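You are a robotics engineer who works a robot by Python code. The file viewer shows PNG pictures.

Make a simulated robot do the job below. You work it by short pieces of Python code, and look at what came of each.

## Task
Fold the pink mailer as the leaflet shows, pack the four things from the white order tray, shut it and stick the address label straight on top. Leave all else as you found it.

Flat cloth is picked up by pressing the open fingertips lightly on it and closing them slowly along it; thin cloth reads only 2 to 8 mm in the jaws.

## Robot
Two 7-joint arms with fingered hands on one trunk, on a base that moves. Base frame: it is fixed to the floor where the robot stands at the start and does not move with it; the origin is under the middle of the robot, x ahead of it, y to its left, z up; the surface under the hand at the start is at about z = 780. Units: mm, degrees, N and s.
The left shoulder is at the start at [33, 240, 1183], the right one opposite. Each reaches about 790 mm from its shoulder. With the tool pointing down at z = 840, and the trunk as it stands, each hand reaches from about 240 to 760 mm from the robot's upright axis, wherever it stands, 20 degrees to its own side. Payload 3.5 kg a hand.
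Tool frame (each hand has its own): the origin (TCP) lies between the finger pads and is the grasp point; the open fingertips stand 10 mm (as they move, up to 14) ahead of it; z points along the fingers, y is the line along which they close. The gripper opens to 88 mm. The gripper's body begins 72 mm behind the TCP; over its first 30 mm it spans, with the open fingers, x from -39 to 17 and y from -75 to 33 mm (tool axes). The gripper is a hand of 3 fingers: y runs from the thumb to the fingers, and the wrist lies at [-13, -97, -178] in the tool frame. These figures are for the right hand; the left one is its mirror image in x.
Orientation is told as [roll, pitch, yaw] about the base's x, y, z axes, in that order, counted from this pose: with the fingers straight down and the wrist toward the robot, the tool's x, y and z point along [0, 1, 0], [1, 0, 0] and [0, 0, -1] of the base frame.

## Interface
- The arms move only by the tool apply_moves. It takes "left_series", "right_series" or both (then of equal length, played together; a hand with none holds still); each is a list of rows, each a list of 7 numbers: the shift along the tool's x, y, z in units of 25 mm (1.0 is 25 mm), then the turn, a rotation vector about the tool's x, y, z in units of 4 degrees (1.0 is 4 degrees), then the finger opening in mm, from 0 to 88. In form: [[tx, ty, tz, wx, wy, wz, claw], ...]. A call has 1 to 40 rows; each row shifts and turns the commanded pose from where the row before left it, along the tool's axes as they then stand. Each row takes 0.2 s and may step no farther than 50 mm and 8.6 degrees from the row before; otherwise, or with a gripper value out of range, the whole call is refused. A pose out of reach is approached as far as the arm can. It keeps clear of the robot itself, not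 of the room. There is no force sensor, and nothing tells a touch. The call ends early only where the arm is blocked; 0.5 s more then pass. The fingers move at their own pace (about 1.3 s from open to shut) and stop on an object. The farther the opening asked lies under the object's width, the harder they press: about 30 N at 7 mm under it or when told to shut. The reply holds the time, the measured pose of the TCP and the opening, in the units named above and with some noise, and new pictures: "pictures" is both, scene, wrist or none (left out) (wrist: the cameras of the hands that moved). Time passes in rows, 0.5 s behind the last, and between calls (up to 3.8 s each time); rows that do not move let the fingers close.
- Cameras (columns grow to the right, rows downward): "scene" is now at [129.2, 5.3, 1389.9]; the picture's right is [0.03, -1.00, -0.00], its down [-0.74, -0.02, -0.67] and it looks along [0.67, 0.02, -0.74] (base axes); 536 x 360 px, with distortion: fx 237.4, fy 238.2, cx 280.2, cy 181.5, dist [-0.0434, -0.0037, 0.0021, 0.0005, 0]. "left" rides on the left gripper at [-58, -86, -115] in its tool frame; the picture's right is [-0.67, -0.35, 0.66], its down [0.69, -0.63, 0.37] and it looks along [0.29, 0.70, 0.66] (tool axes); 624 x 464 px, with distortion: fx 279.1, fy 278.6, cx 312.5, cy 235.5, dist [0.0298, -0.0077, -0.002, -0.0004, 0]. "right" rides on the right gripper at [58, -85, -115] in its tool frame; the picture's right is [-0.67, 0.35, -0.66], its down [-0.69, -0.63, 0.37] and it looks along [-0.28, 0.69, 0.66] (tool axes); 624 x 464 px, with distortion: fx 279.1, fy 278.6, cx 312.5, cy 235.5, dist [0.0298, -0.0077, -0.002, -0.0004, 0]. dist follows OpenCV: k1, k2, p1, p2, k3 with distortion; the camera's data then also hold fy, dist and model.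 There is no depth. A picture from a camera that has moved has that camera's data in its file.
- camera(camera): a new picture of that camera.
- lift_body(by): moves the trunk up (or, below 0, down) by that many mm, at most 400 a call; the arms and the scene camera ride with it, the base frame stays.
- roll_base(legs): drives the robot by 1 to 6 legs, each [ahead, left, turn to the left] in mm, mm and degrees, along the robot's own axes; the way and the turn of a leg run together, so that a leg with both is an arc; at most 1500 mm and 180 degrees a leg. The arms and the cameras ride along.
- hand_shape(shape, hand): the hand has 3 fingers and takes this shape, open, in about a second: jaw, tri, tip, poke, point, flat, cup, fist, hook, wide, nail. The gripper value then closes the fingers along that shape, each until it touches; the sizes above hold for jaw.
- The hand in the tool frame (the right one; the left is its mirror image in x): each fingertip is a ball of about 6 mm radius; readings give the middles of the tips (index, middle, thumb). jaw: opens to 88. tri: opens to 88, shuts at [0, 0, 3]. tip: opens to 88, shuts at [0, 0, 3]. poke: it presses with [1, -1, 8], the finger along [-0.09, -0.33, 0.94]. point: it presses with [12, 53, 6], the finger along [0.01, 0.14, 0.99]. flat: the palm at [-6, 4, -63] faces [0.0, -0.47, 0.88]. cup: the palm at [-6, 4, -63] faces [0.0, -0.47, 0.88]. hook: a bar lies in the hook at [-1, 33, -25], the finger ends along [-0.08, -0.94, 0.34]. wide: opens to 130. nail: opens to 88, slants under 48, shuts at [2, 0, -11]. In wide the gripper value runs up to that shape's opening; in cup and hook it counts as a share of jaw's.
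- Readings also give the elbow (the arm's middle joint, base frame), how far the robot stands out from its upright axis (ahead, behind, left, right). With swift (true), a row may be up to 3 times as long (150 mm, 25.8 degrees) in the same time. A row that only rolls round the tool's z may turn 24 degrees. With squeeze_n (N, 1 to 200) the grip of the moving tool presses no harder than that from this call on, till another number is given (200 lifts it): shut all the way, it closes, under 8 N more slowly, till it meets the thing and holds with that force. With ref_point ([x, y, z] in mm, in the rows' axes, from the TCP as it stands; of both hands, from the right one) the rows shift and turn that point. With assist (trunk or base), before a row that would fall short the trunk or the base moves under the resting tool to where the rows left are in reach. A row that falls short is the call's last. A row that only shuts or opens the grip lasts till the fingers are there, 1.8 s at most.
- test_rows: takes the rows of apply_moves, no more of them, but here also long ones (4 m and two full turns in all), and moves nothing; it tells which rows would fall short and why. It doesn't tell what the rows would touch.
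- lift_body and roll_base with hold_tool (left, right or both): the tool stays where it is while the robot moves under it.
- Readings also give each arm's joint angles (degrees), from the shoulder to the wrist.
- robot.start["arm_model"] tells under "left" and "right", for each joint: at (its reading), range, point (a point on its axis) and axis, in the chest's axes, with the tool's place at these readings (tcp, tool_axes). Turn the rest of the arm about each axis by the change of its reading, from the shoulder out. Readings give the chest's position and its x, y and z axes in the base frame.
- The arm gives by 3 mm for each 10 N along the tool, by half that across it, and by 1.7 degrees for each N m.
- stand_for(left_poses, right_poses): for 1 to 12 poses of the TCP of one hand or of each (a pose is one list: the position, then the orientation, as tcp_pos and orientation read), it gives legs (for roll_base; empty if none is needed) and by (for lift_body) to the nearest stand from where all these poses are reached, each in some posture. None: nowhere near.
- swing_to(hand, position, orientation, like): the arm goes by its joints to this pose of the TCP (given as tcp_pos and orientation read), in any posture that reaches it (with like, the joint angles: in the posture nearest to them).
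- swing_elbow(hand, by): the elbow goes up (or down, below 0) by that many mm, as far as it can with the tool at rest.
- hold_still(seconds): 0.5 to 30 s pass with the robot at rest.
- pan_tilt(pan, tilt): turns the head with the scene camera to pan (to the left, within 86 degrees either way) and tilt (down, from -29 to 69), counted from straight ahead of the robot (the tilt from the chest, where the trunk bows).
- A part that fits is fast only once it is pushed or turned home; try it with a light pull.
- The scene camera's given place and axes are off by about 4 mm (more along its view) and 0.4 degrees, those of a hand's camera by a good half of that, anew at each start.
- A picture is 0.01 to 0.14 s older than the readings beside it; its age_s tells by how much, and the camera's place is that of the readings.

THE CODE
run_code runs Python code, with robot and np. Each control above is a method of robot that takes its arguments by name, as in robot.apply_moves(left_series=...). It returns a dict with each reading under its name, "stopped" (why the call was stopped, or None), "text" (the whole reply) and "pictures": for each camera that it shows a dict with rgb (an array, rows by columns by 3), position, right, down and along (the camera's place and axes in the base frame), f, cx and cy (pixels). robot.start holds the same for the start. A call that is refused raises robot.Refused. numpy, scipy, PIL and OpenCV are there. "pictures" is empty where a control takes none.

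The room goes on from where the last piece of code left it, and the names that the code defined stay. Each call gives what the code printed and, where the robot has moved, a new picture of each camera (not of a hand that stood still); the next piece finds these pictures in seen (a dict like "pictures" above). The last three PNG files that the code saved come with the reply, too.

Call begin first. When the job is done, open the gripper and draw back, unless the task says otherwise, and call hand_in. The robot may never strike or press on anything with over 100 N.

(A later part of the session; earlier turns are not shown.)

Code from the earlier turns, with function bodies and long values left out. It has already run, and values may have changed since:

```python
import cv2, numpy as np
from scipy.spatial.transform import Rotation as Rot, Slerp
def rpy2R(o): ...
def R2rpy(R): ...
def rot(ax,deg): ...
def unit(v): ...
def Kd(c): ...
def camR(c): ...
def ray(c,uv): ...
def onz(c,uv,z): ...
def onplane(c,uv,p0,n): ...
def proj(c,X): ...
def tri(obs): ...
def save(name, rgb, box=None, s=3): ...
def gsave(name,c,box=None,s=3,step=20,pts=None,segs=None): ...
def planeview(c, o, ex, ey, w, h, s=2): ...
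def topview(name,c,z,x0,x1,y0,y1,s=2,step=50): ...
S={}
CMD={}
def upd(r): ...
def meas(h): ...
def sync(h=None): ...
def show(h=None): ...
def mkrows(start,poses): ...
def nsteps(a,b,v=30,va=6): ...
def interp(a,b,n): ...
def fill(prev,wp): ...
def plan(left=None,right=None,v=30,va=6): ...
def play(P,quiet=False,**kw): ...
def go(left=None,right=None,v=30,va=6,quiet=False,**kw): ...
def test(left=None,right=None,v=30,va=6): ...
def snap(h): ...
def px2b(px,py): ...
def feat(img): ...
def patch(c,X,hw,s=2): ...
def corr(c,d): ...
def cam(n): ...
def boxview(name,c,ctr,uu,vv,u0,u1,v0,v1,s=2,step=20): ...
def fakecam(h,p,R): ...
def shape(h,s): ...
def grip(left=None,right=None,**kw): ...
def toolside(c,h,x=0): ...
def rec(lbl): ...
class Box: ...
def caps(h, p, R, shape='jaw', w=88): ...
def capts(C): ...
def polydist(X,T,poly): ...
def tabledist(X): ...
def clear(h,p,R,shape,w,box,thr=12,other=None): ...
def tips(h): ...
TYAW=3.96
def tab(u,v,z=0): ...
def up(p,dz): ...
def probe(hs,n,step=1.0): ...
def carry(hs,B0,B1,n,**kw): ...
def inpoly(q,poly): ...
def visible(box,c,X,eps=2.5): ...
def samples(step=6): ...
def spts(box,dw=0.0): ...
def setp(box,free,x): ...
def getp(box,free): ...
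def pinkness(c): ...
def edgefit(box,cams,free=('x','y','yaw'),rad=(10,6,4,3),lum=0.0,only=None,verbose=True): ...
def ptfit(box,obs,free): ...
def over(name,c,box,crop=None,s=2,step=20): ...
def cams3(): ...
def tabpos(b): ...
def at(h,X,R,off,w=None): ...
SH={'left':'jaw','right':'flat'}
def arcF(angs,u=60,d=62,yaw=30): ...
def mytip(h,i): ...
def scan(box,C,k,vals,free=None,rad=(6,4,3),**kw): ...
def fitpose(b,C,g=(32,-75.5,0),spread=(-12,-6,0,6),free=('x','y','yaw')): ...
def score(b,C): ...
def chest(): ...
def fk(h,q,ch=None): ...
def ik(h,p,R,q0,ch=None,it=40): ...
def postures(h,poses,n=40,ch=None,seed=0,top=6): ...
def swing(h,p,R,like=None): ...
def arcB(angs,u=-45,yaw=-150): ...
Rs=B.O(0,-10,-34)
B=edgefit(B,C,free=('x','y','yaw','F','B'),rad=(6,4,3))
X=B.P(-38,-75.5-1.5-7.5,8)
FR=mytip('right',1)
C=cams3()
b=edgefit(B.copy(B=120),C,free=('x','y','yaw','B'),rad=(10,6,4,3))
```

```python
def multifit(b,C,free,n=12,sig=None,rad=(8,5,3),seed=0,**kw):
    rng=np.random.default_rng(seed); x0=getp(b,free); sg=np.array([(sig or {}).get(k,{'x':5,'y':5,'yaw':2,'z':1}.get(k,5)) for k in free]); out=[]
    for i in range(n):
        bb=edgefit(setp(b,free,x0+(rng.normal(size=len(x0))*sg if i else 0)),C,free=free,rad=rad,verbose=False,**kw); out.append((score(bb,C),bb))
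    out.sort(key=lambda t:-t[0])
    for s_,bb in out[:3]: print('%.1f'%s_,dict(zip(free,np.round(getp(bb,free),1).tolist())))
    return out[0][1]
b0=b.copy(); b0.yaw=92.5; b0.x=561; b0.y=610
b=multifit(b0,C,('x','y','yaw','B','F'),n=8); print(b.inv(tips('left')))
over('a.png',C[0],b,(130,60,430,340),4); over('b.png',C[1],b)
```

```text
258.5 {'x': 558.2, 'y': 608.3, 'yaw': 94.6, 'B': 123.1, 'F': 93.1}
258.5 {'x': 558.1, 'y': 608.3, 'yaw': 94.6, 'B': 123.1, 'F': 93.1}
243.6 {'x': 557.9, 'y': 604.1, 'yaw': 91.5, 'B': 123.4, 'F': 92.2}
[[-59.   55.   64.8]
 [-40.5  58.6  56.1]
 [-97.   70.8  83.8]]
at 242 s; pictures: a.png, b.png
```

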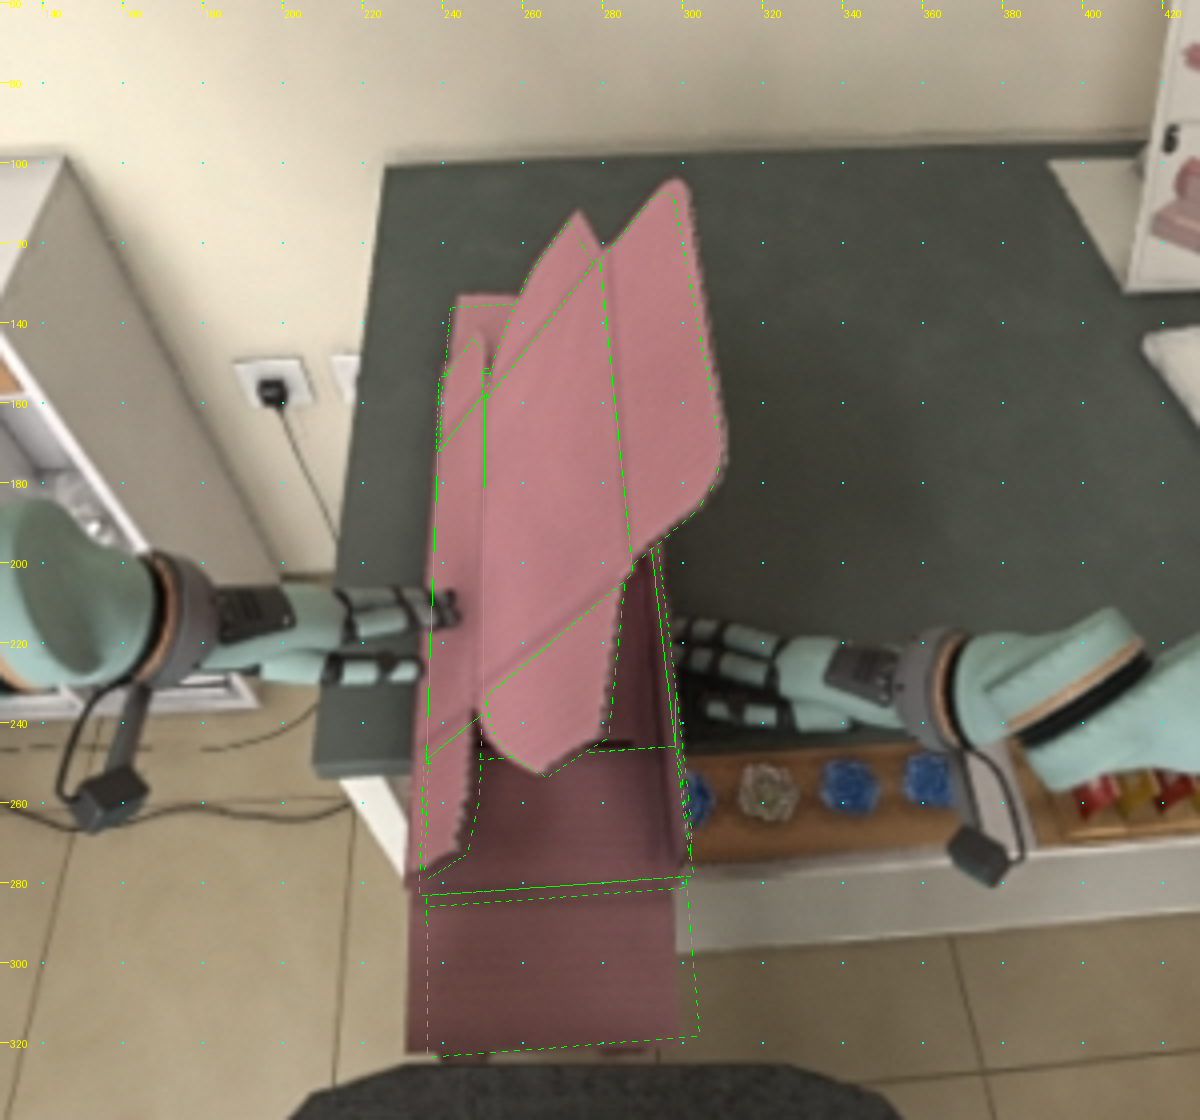

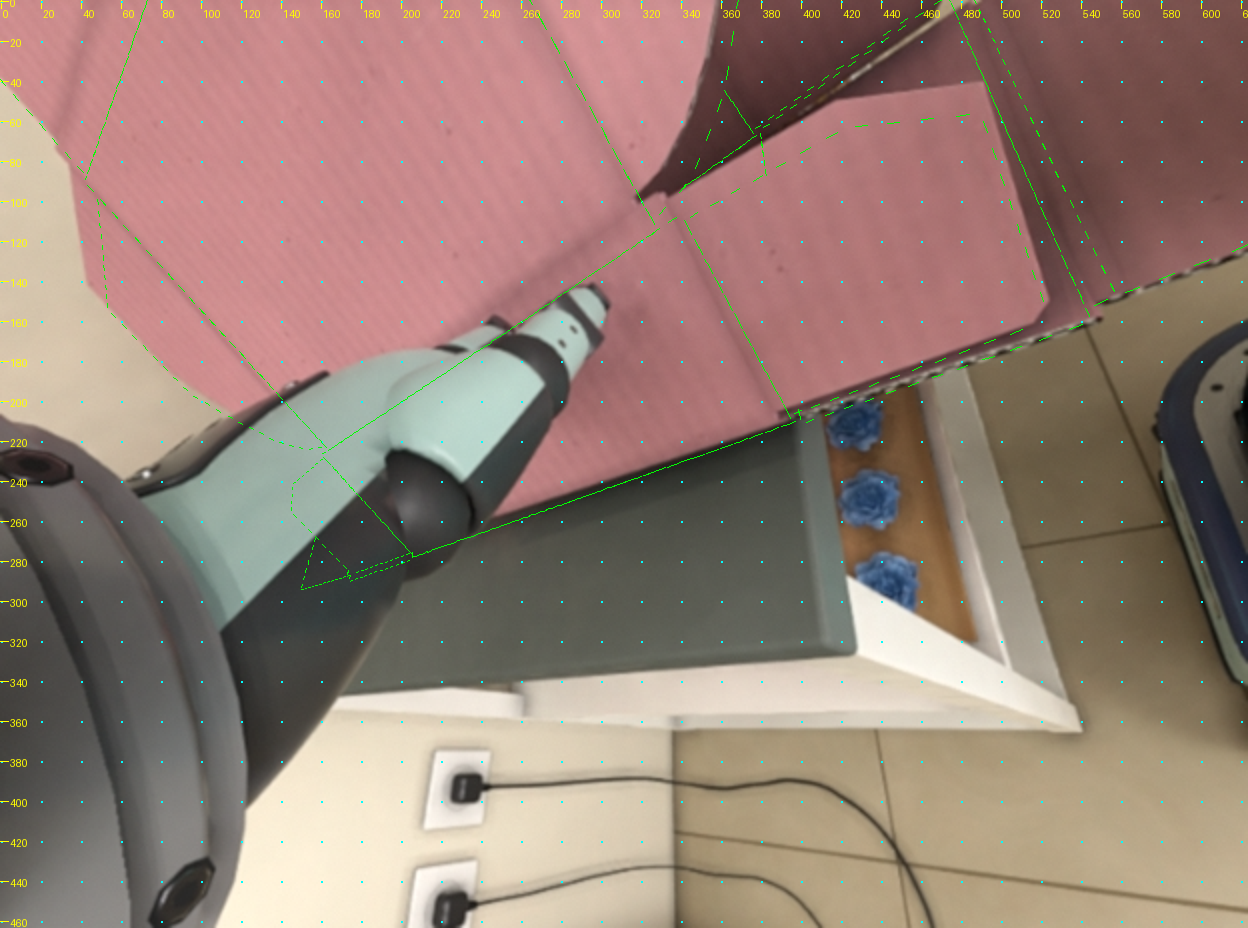

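```python
_T0=Box.T
def _T(s):
    T=_T0(s); t=s.a.get('tilt',0); ro=s.a.get('roll',0)
    if t or ro:
        Rr=rot(s.M[:,0],t)@rot(s.M[:,1],ro); p=s.P(0,-75.5,0); H=np.eye(4); H[:3,:3]=Rr; H[:3,3]=p-Rr@p
        T={k:H@v for k,v in T.items()}
    return T
Box.T=_T
B.a.update(tilt=0,roll=0); b.a.update(tilt=3,roll=0); b.a['B']=118
b=multifit(b,C,('x','y','yaw','B','tilt','lid'),n=6,sig={'tilt':1,'lid':2})
B.x,B.y,B.yaw=b.x,b.y,b.yaw
go(left=arcB([124,130,136],u=-40),v=6,va=4)
C=cams3(); b=multifit(B.copy(B=134,tilt=1),C,('x','y','yaw','B','tilt','lid'),n=8,sig={'tilt':1,'lid':2}); print(b.inv(tips('left')))
over('a.png',C[0],b,(130,60,430,340),4); over('b.png',C[1],b)
```

```text
303.5 {'x': 555.5, 'y': 612.8, 'yaw': 93.5, 'B': 121.6, 'tilt': 4.8, 'lid': -2.3}
303.3 {'x': 555.6, 'y': 612.8, 'yaw': 93.5, 'B': 121.5, 'tilt': 4.7, 'lid': -1.9}
302.0 {'x': 555.7, 'y': 612.7, 'yaw': 93.5, 'B': 121.3, 'tilt': 4.6, 'lid': -1.4}
left p [457.1 721.7 830.9] rpy [  0.4   9.7 -55.7] w 0.0 err [0.5 3.7 2.1] dang 0.9 q [ 122   50 -147  128   10  -21  112] elb [ 412  910 1282]
305.5 {'x': 554.8, 'y': 610.8, 'yaw': 93.4, 'B': 129.5, 'tilt': 1.0, 'lid': -1.3}
304.8 {'x': 554.6, 'y': 610.8, 'yaw': 93.4, 'B': 129.8, 'tilt': 1.2, 'lid': -2.2}
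304.7 {'x': 554.8, 'y': 610.8, 'yaw': 93.4, 'B': 129.8, 'tilt': 1.1, 'lid': -2.1}
[[-58.1  38.9  56.5]
 [-38.2  46.1  48.2]
 [-93.2  52.5  80.5]]
at 244 s; pictures: scene, right, left, a.png, b.png
```

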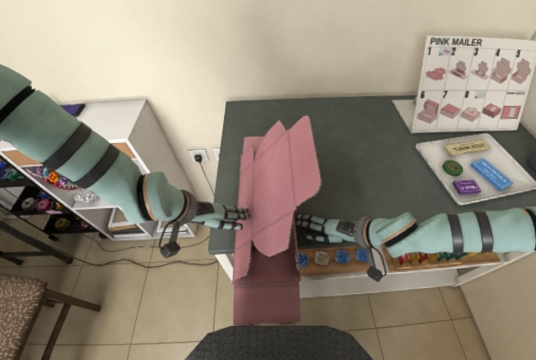

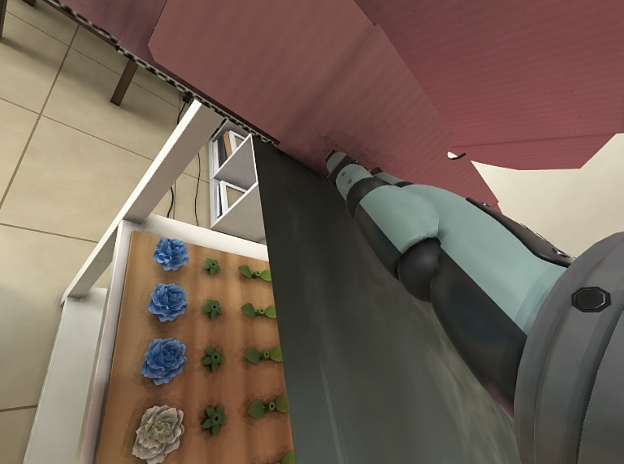

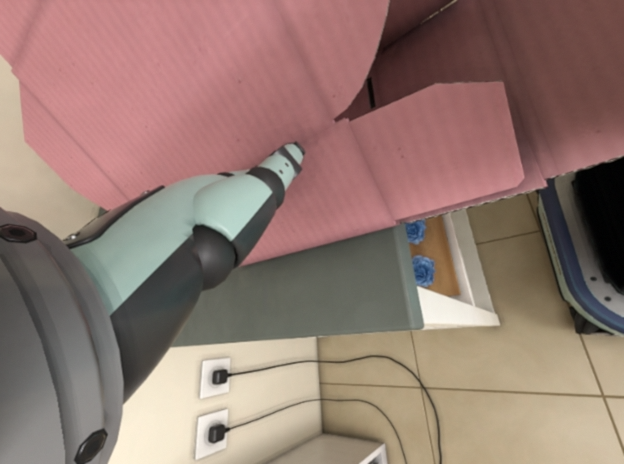

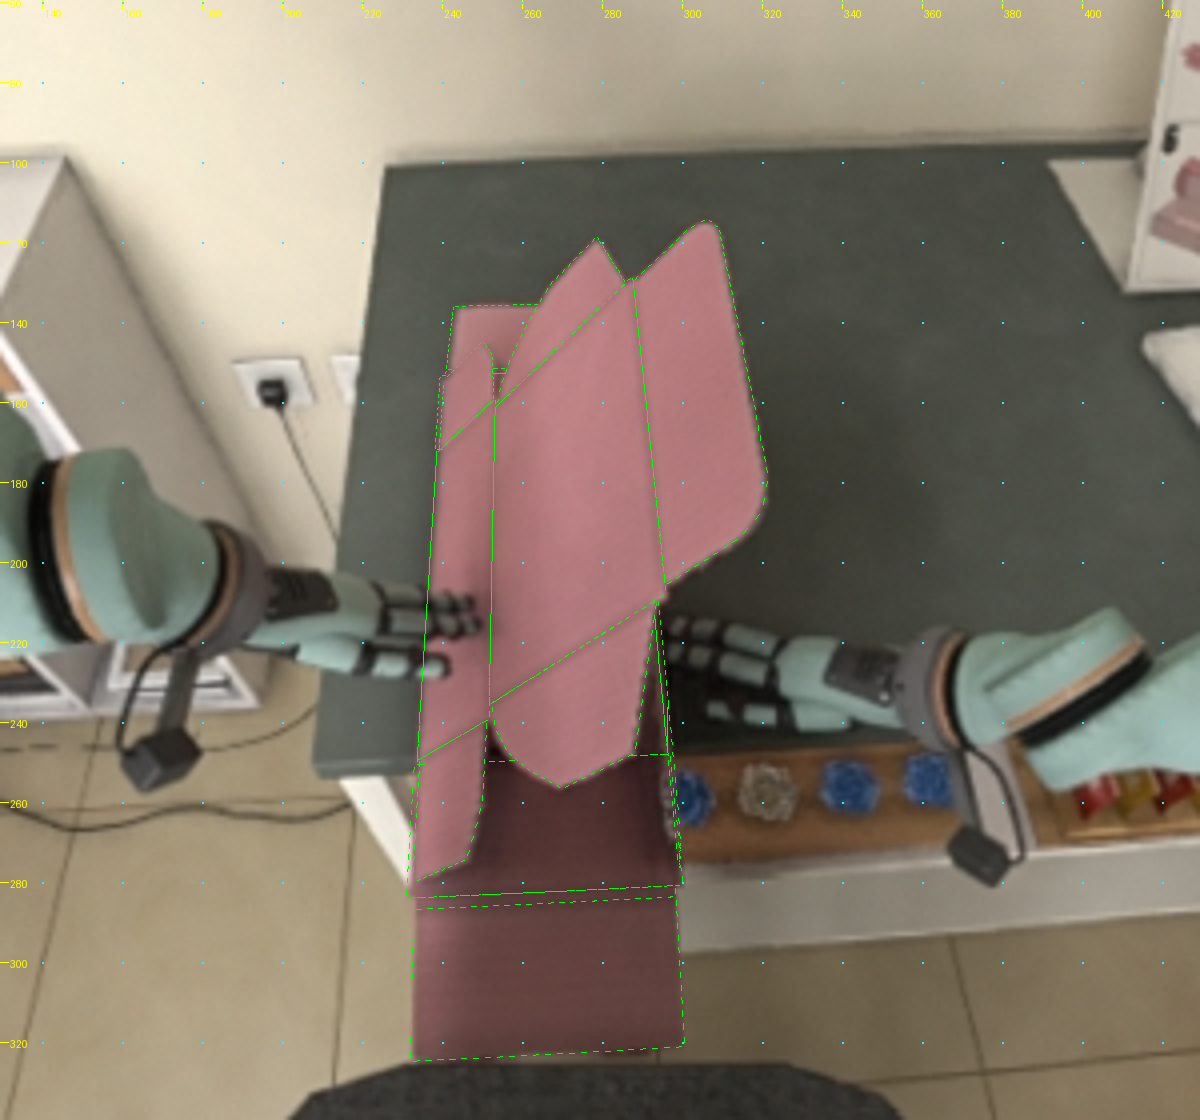

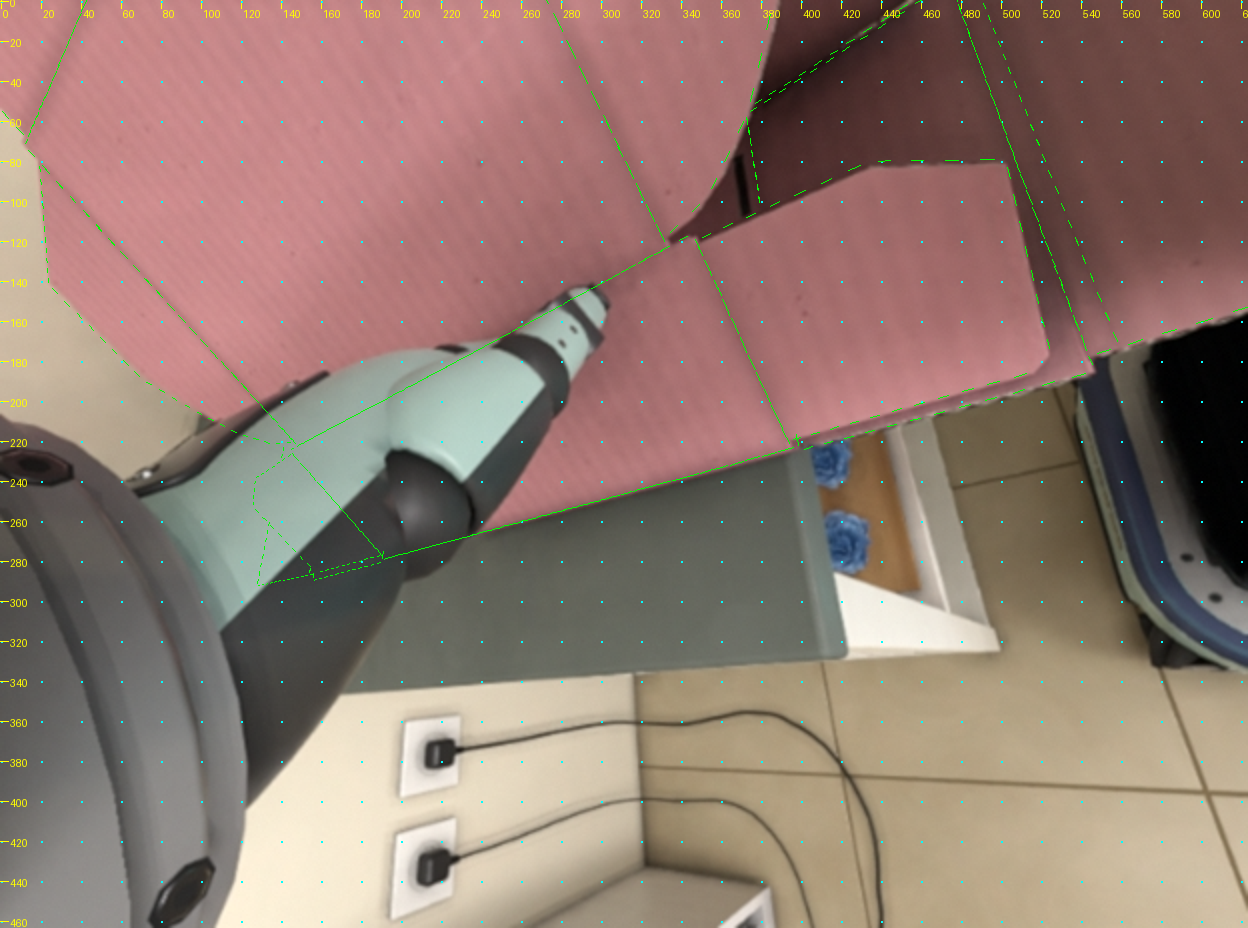

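```python
n=B.M@np.array([0,-np.sin(np.radians(134)),np.cos(np.radians(134))])
go(left=[(CMD['left'][0]+n*9,)],v=5)
C=cams3(); b=multifit(b.copy(B=137,tilt=0),C,('x','y','yaw','B','tilt','lid'),n=5,sig={'tilt':1,'lid':2,'x':2,'y':2,'B':2})
B.x,B.y,B.yaw=b.x,b.y,b.yaw
go(left=arcB([130,120,110,100,90,80,72],u=-40),v=8,va=4)
C=cams3(); b=multifit(B.copy(B=90),C,('x','y','yaw','B','lid'),n=8,sig={'lid':2,'x':2,'y':2})
over('a.png',C[0],b,(130,60,430,340),4); over('b.png',C[1],b)
```

```text
left p [457.7 713.4 824.6] rpy [  0.5   9.6 -55.5] w 0.0 err [0.8 1.9 2.1] dang 1.1 q [ 120   48 -145  128   10  -22  112] elb [ 412  904 1276]
276.3 {'x': 556.8, 'y': 609.8, 'yaw': 92.6, 'B': 137.5, 'tilt': 0.2, 'lid': -1.9}
276.2 {'x': 556.7, 'y': 609.8, 'yaw': 92.7, 'B': 137.4, 'tilt': 0.1, 'lid': -1.7}
275.8 {'x': 556.7, 'y': 609.8, 'yaw': 92.7, 'B': 137.5, 'tilt': 0.1, 'lid': -1.6}
left p [461.8 771.6 790.1] rpy [ -0.1 -20.7 -57.2] w 80.7 err [-1.5  2.3 -0.3] dang 0.3 q [ 40  82 -73 121 -56   0 115] elb [ 242 1091 1092]
375.4 {'x': 557.7, 'y': 609.4, 'yaw': 91.5, 'B': 92.8, 'lid': 1.4}
375.4 {'x': 557.7, 'y': 609.4, 'yaw': 91.5, 'B': 92.8, 'lid': 1.4}
374.4 {'x': 557.4, 'y': 609.4, 'yaw': 91.5, 'B': 92.8, 'lid': 1.3}
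at 248 s; pictures: scene, left, a.png, b.png
```

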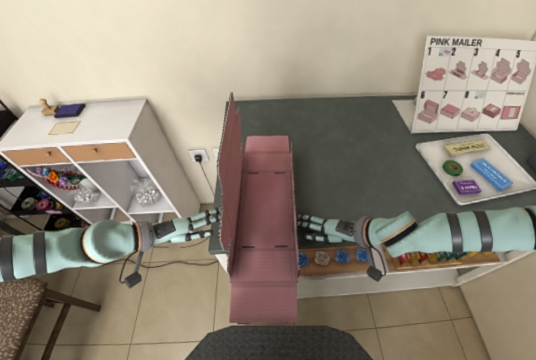

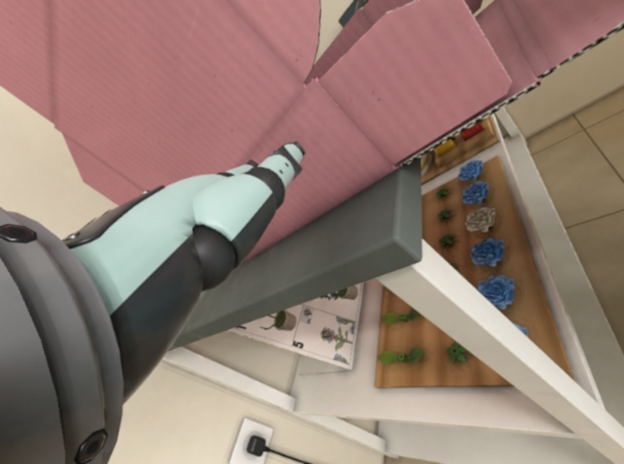

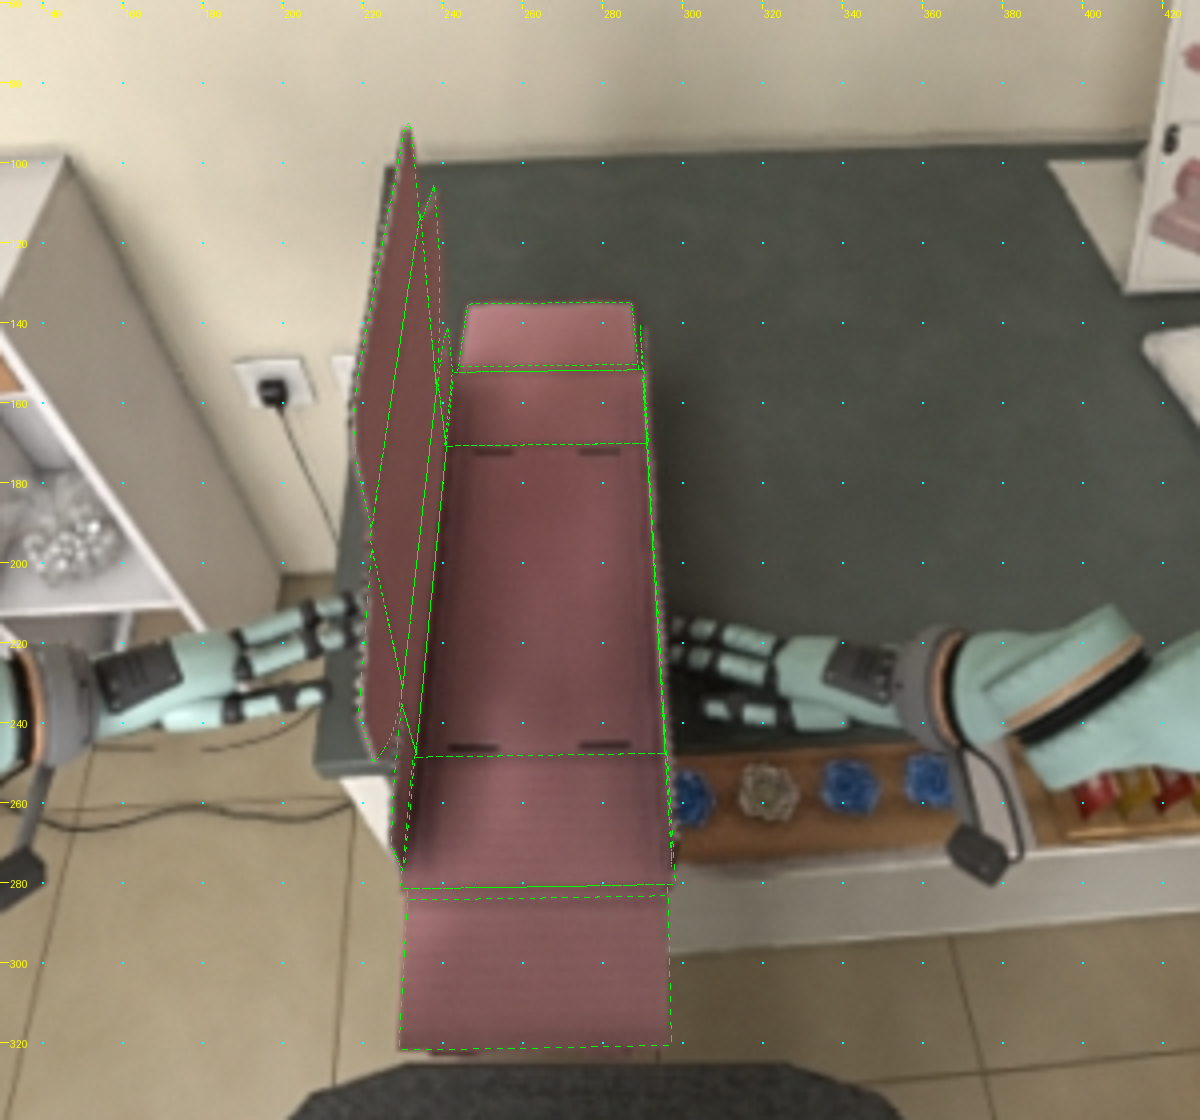

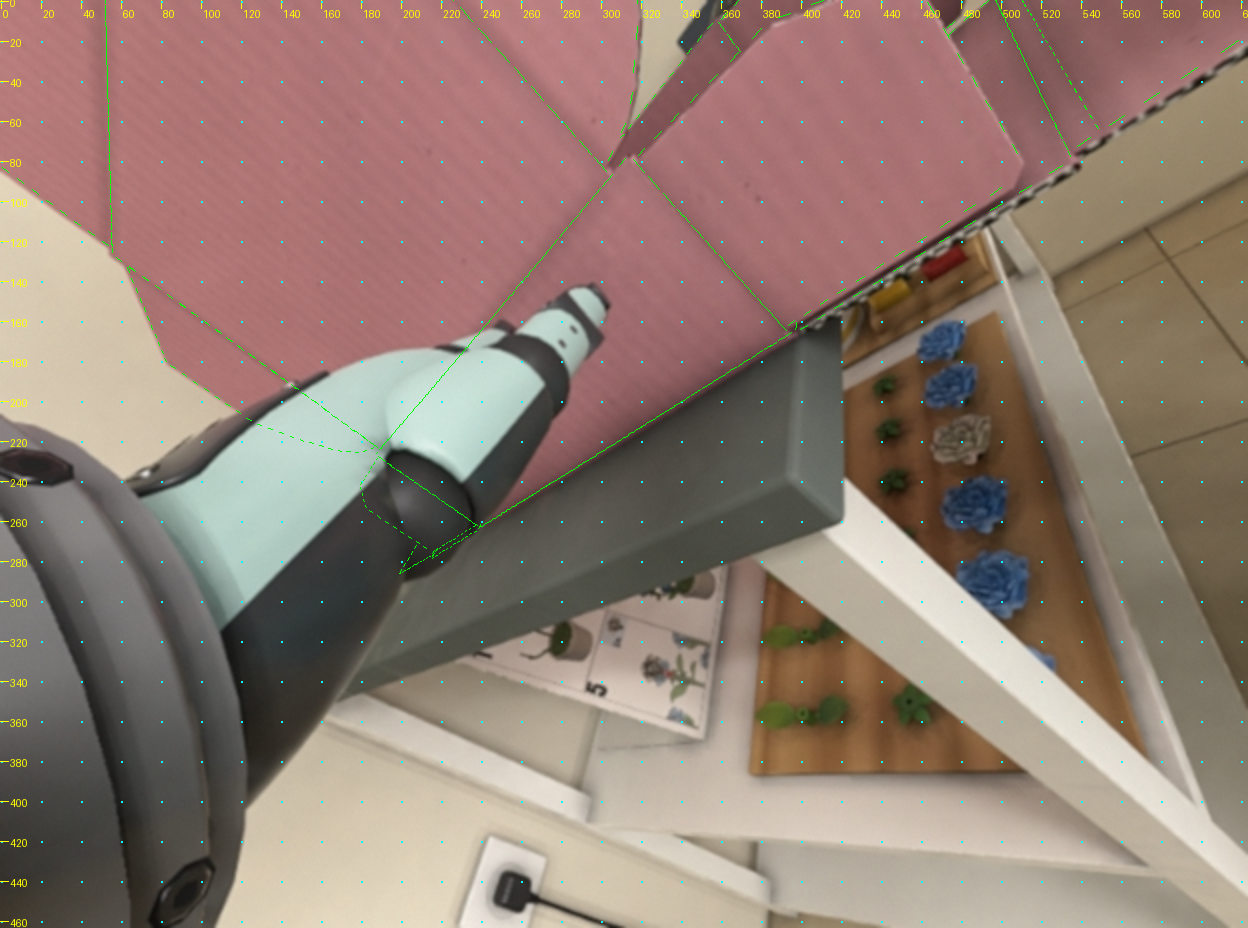

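```python
B=b.copy(tilt=0)
p=CMD['left'][0]; q=CMD['right'][0]
go(left=[(p+[-40,70,10],),([400,930,980],rpy2R([0,0,-20]))],right=[(q+[-10,-25,20],),(B.P(20,-150,150),B.O(0,0,-15))],v=25)
shape('right','jaw'); CMD['right'][2]=88; SH['right']='jaw'
gp=B.pt('F',32,-75.5-38,0); Rg=B.O(0,0,-5)
go(right=[(up(gp,90),Rg,45)]); sync('right')
C=cams3(); B=multifit(B,C,('x','y','yaw','B','F'),n=4,sig={'x':2,'y':2,'B':2,'F':2,'yaw':1})
gp=B.pt('F',32,-75.5-38,0); Rg=B.O(0,0,-5)
t=tab(300,60); B2=Box(t[0],t[1],TYAW,**B.a)
print(clear('right',gp,Rg,'jaw',45,B))
test(right=[(gp,Rg),(B.pt('F',32,-75.5-38,0)+[20,-90,0],B.O(0,0,-30)),(B2.pt('F',32,-75.5-38,0),B2.O(0,0,-10))])
```

```text
left p [399.1 929.6 980.6] rpy [  0.3  -0.1 -20. ] w 80.7 err [-0.9 -0.4  0.6] dang 0.3 q [ 31 143 -51 144 128  -7 -12] elb [ 107 1010 1359]
right p [581.4 459.8 931.7] rpy [ 0.1  0.2 76.4] w 0.0 err [-0.3 -0.2  0. ] dang 0.3 q [ 131   46 -146  100   18   28   72] elb [ 402  260 1323]
right p [590.4 537.2 908. ] rpy [ 0.  -0.2 86.5] w 43.7 err [-1.3 -0.2 -1.6] dang 0.2 q [ 124   36 -137   90   10   32   76] elb [ 431  310 1283]
444.7 {'x': 557.1, 'y': 606.9, 'yaw': 91.2, 'B': 92.4, 'F': 93.9}
444.3 {'x': 557.2, 'y': 606.9, 'yaw': 91.2, 'B': 92.4, 'F': 93.9}
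442.8 {'x': 557.5, 'y': 606.9, 'yaw': 91.2, 'B': 92.4, 'F': 93.9}
{}
every row is in reach
right fingertips at the last pose, as now bent (base frame): [[470.0, 413.0, 817.0], [469.0, 399.0, 818.0], [414.0, 414.0, 818.0]]
at 255 s; pictures: scene, right, left
```

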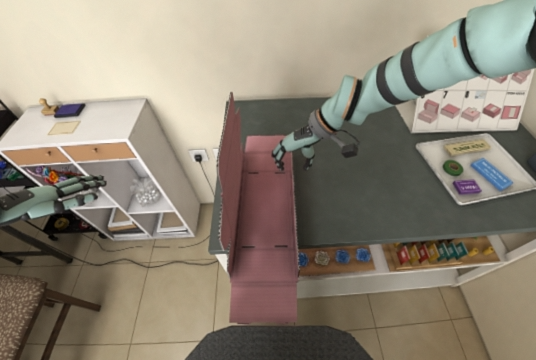

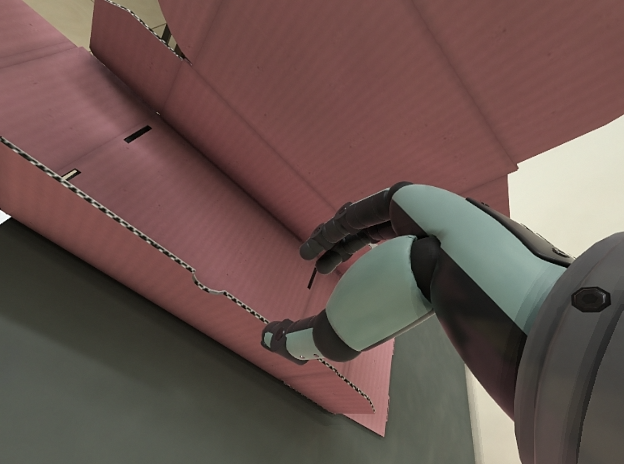

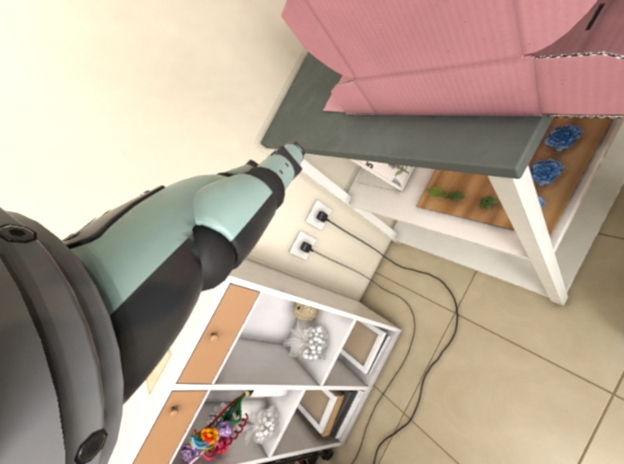

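```python
go(left=[([470,950,980],rpy2R([0,0,-20]))],quiet=True)
r=upd(robot.swing_elbow(hand='left',by=-330)); sync('left'); show('left')
go(right=[(gp,Rg,45)],v=15)
grip(right=0,squeeze_n=22); robot.hold_still(seconds=0.5)
t=tab(290,130); Bm=Box(t[0],t[1],35,**B.a)
go(right=[(up(CMD['right'][0],3),)],quiet=True)
carry(['right'],B,Bm,32)
C=cams3(); bb=fitpose(Bm,C,spread=(-16,-8,0,8,16,24)); over('a.png',C[0],bb,(130,40,470,340),3)
```

```text
left p [467.7 951.9 978. ] rpy [  0.    0.1 -19.4] w 80.7 err [0. 0. 0.] dang 0.0 q [ 123  123 -124  131  100  -50   24] elb [ 115 1096 1210]
right p [592.  534.1 820.3] rpy [ 0.1 -0.2 86. ] w 45.1 err [ 1.4 -0.6  0.7] dang 0.3 q [ 111   33 -134   84   10   26   72] elb [ 451  307 1216]
right p [539.5 394.  823.8] rpy [ 0.   0.2 29.8] w 0.1 err [-0.3 -0.6  1.2] dang 0.3 q [ 102   66 -124  122   31  -37  103] elb [ 387  145 1209]
fit {'x': 572.7, 'y': 468.4, 'yaw': 38.9} n 517 inl 300
at 271 s; pictures: scene, right, left, a.png
```

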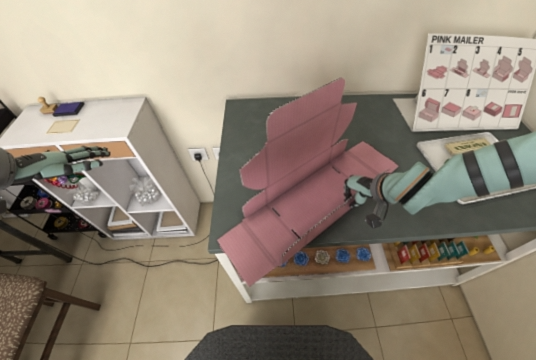

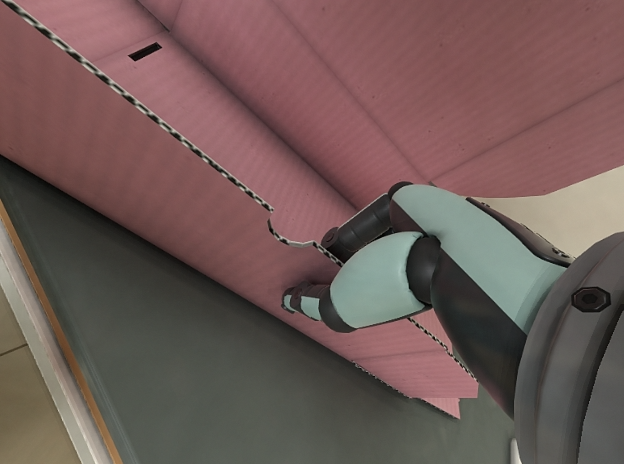

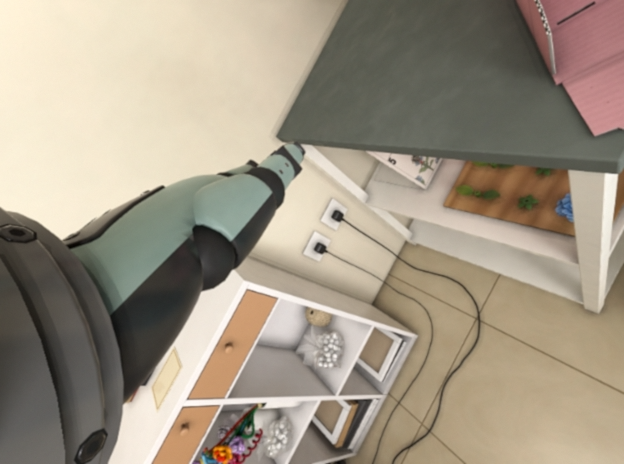

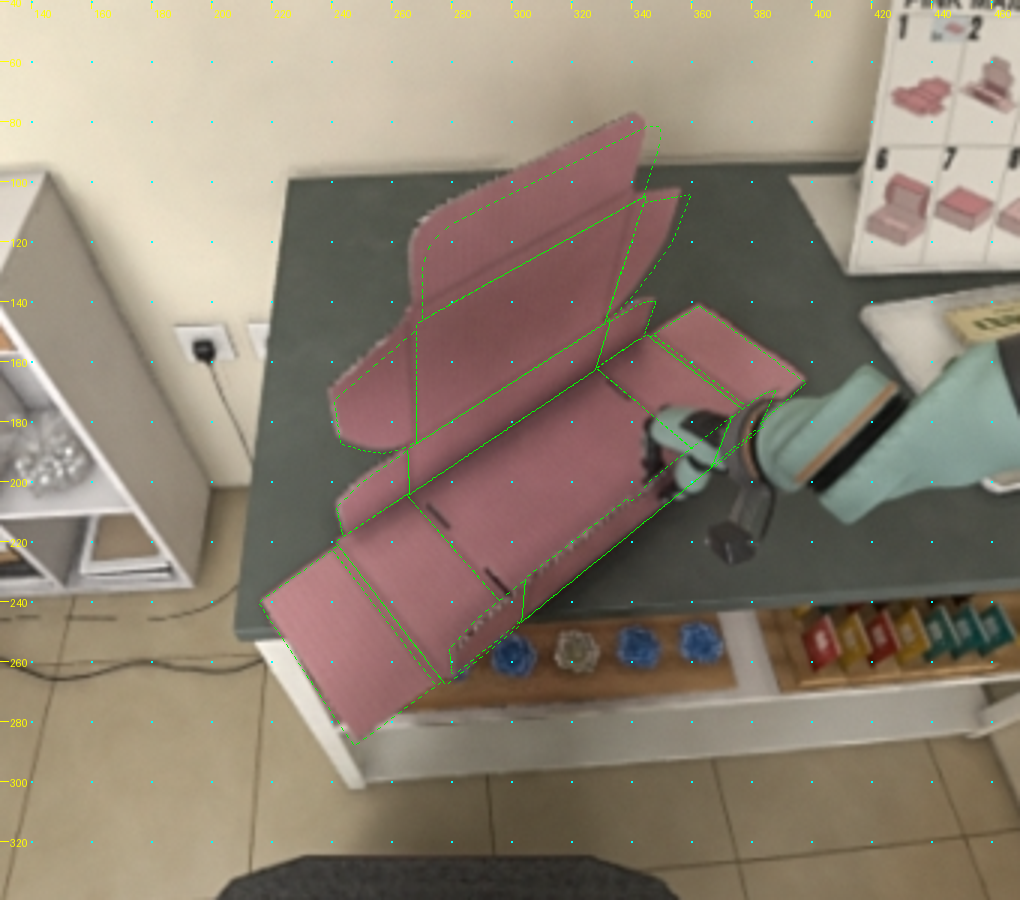

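```python
t=tab(300,52); B2=Box(t[0],t[1],TYAW,**B.a)
carry(['right'],bb,B2,24)
C=cams3(); bb=fitpose(B2,C,spread=(-12,-6,0,6,12)); print(tabpos(bb)); over('a.png',C[0],bb,(130,40,470,340),3)
```

```text
right p [434.3 403.8 823.8] rpy [-0.2  0.1 -5.3] w 0.1 err [-0.6 -1.9  1.2] dang 0.4 q [  90   58 -114  144   54 -100  159] elb [ 409  163 1152]
fit {'x': 507.2, 'y': 439.4, 'yaw': -0.3} n 373 inl 219
(array([308.1,  54.5]), -4.3)
at 276 s; pictures: scene, right, a.png
```

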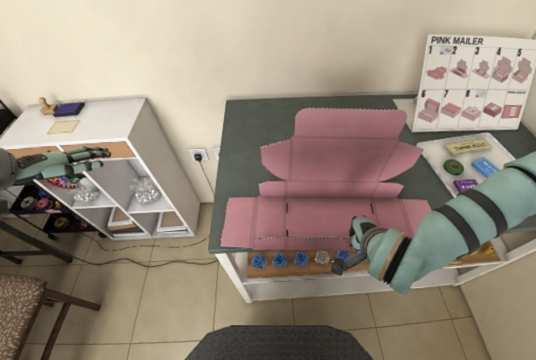

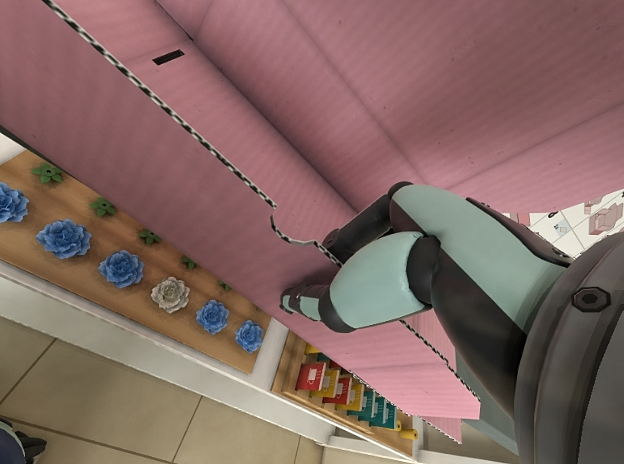

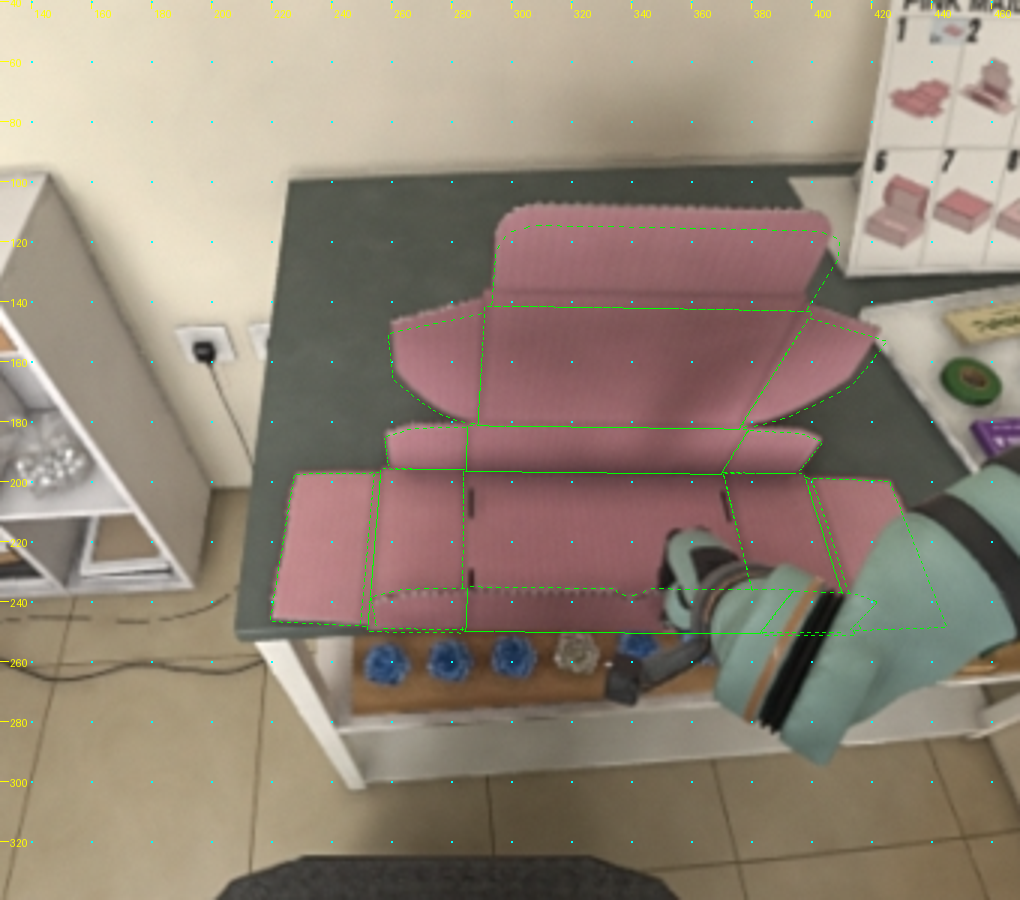

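```python
t=tab(305,52); B2=Box(t[0],t[1],TYAW+1,**B.a)
carry(['right'],bb,B2,6,quiet=True)
go(right=[(up(CMD['right'][0],-3),)],quiet=True); grip(right=45)
go(right=[(up(CMD['right'][0],90),)],v=15,quiet=True)
r=upd(robot.roll_base(legs=[[-130,0,0],[0,-120,0]])); sync(); print(r['stopped'],S['robot x, y, heading']); show()
poseL=(np.array([400,720,980.]),rpy2R([0,0,-30])); poseR=(np.array([400,190,980.]),rpy2R([0,0,30]))
qL,e=ik('left',*poseL,[20,40,-10,110,80,-100,40]); qR,e2=ik('right',*poseR,[20,40,-10,110,80,-100,40]); print(qL,e,qR,e2)
```

```text
None [-48.6, 445.0, 0.2]
left p [342.  828.  978.9] rpy [  0.1   0.1 -19.4] w 80.7 err [0. 0. 0.] dang 0.0 q [ 126  123 -126  130  100  -50   24] elb [ -13  977 1211]
right p [309.5 279.  834.4] rpy [0.2 0.  0. ] w 45.1 err [0. 0. 0.] dang 0.0 q [ 115   45 -141  144   42  -81  173] elb [ 306  132 1248]
[  29.8   56.3    1.5  124.9  101.7 -109.1   46.4] 0.016185989030270624 [  31.2   56.    -0.5  127.1  100.8 -110.5   51. ] 0.016739520006572126
at 290 s; pictures: scene, right, left
```

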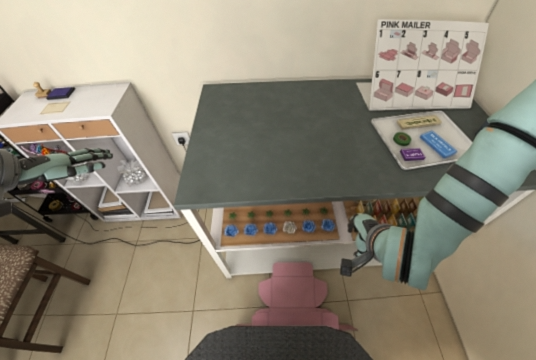

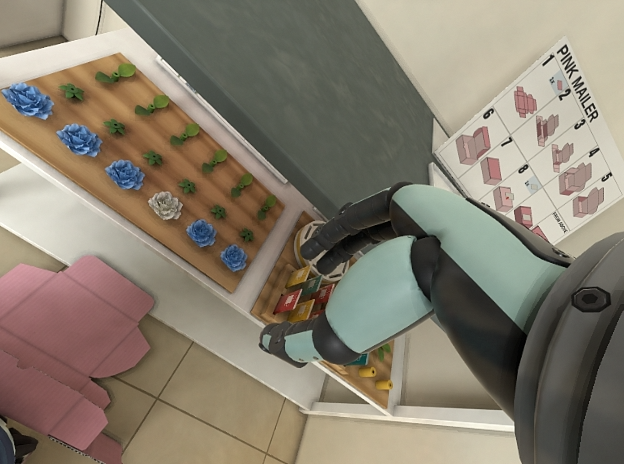

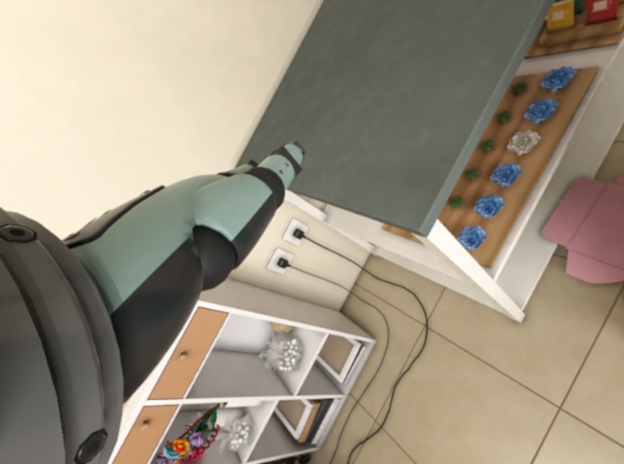

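```python
class Short(Exception): pass
def play(P,quiet=False,tol=9,**kw):
    n=len(next(iter(P.values()))); r=None
    for i in range(0,n,40):
        a={h+'_series':mkrows(CMD[h],P[h][i:i+40]) for h in P}
        r=upd(robot.apply_moves(**a,**kw))
        for h in P: CMD[h]=list(P[h][min(n,i+40)-1])
        bad=[h for h in P if np.linalg.norm(meas(h)[0]-CMD[h][0])>tol or np.degrees(Rot.from_matrix(meas(h)[1]@CMD[h][1].T).magnitude())>4]
        head=r['text'].split('time:')[0].strip()
        if r['stopped'] or bad or head:
            print('PROBLEM:',r['stopped'],'|',head,'|',[k for k in r if k not in robot.start])
            for h in P: show(h)
            if r['stopped'] or bad:
                for h in P: sync(h)
                raise Short(str(r['stopped'])+' '+head)
    if not quiet:
        for h in P: show(h)
    return r
r=upd(robot.pan_tilt(pan=0,tilt=69)); C=cams3()
gsave('a.png',C[0],(150,60,450,260),4); gsave('b.png',C[2],(0,220,260,464),4)
print(S['trunk travel left (down, up)'],S['chest position'],S['stands out'])
```

```text
[-218.0, 236.0] [-31.9, 448.7, 1141.7] [490.0, 256.0, 597.0, 387.0]
at 292 s; pictures: scene, a.png, b.png
```

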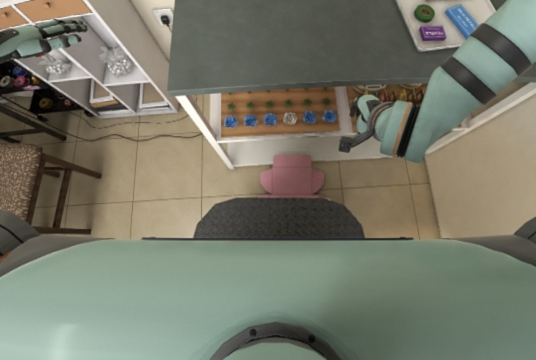

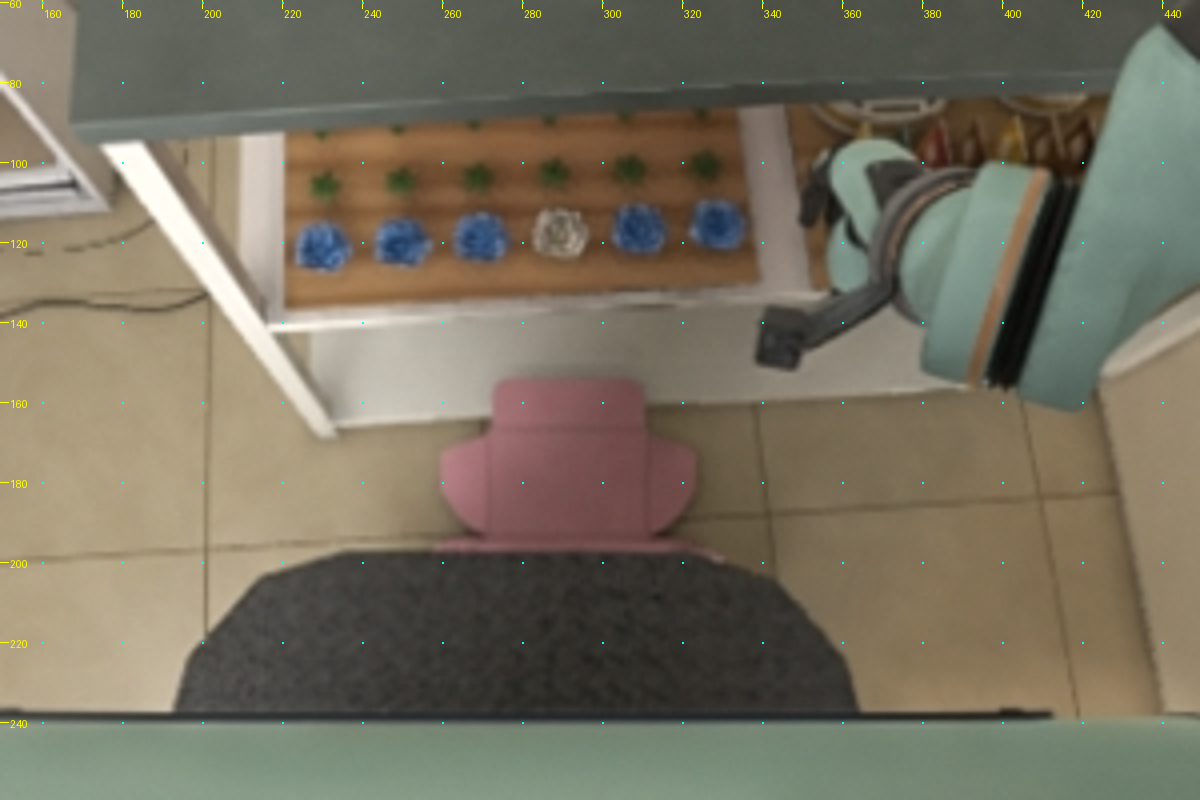

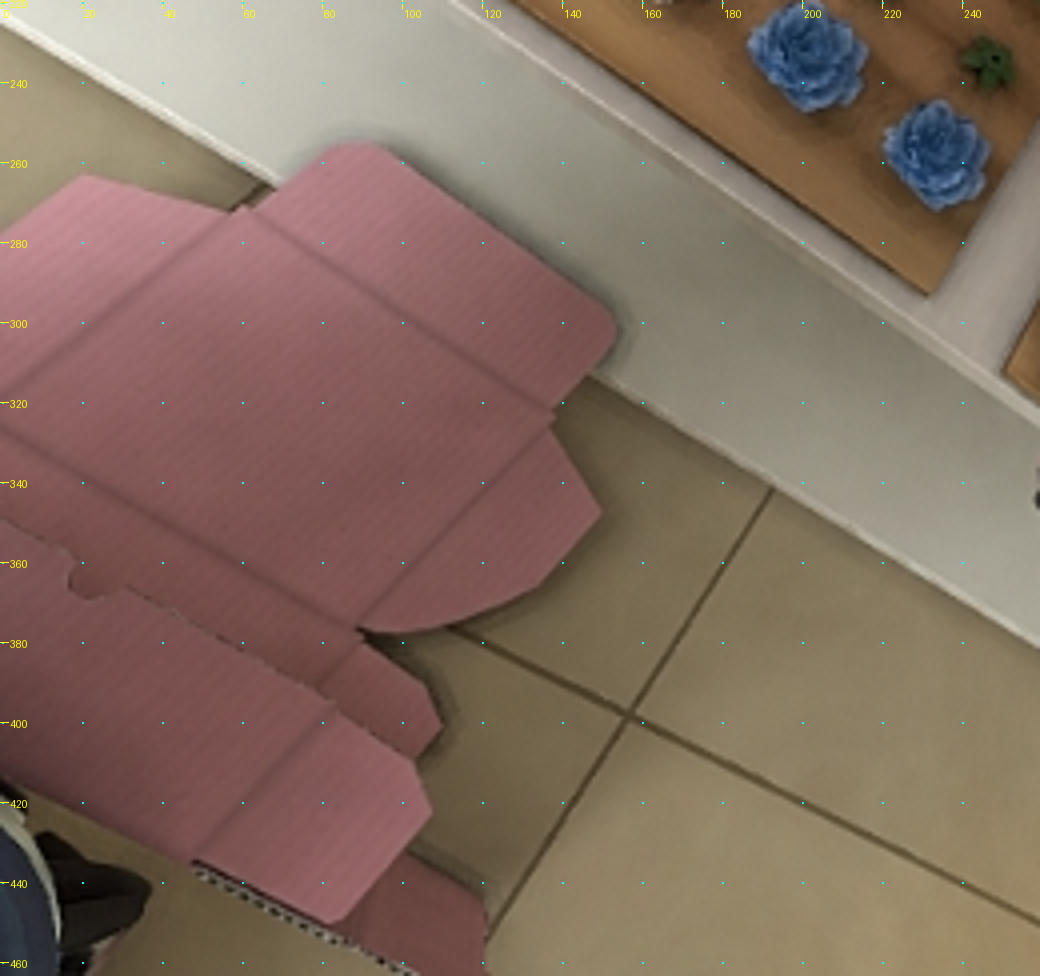

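```python
r=upd(robot.roll_base(legs=[[-220,0,0]])); sync(); print(r['stopped'],S['robot x, y, heading'])
x0=S['robot x, y, heading'][0]
poseL=(np.array([x0+430,720,980.]),rpy2R([0,0,-20])); poseR=(np.array([x0+430,190,980.]),rpy2R([0,0,20]))
qL,e=ik('left',*poseL,[20,40,-10,110,80,-100,40]); qR,e2=ik('right',*poseR,[20,40,-10,110,80,-100,40])
swing('right',*poseR,like=qR); swing('left',*poseL,like=qL)
shape('left','jaw'); CMD['left'][2]=88; SH['left']='jaw'; grip(right=88)
r=upd(robot.pan_tilt(pan=0,tilt=60)); C=cams3()
gsave('a.png',C[0],(180,100,400,260),5)
```

```text
None [-268.9, 446.3, 0.6]
right p [162.3 190.1 980.1] rpy [ 0.3  0.1 19.9] w 45.1 err [0. 0. 0.] dang 0.0 q [  29   62   -3  134   96 -108   66] elb [ -88  -43 1018]
left p [161.9 719.4 979.8] rpy [ -0.3   0.1 -20.2] w 80.7 err [0. 0. 0.] dang 0.0 q [  28   63   -1  132   98 -106   60] elb [-104  943 1023]
at 306 s; pictures: scene, right, left, a.png
```

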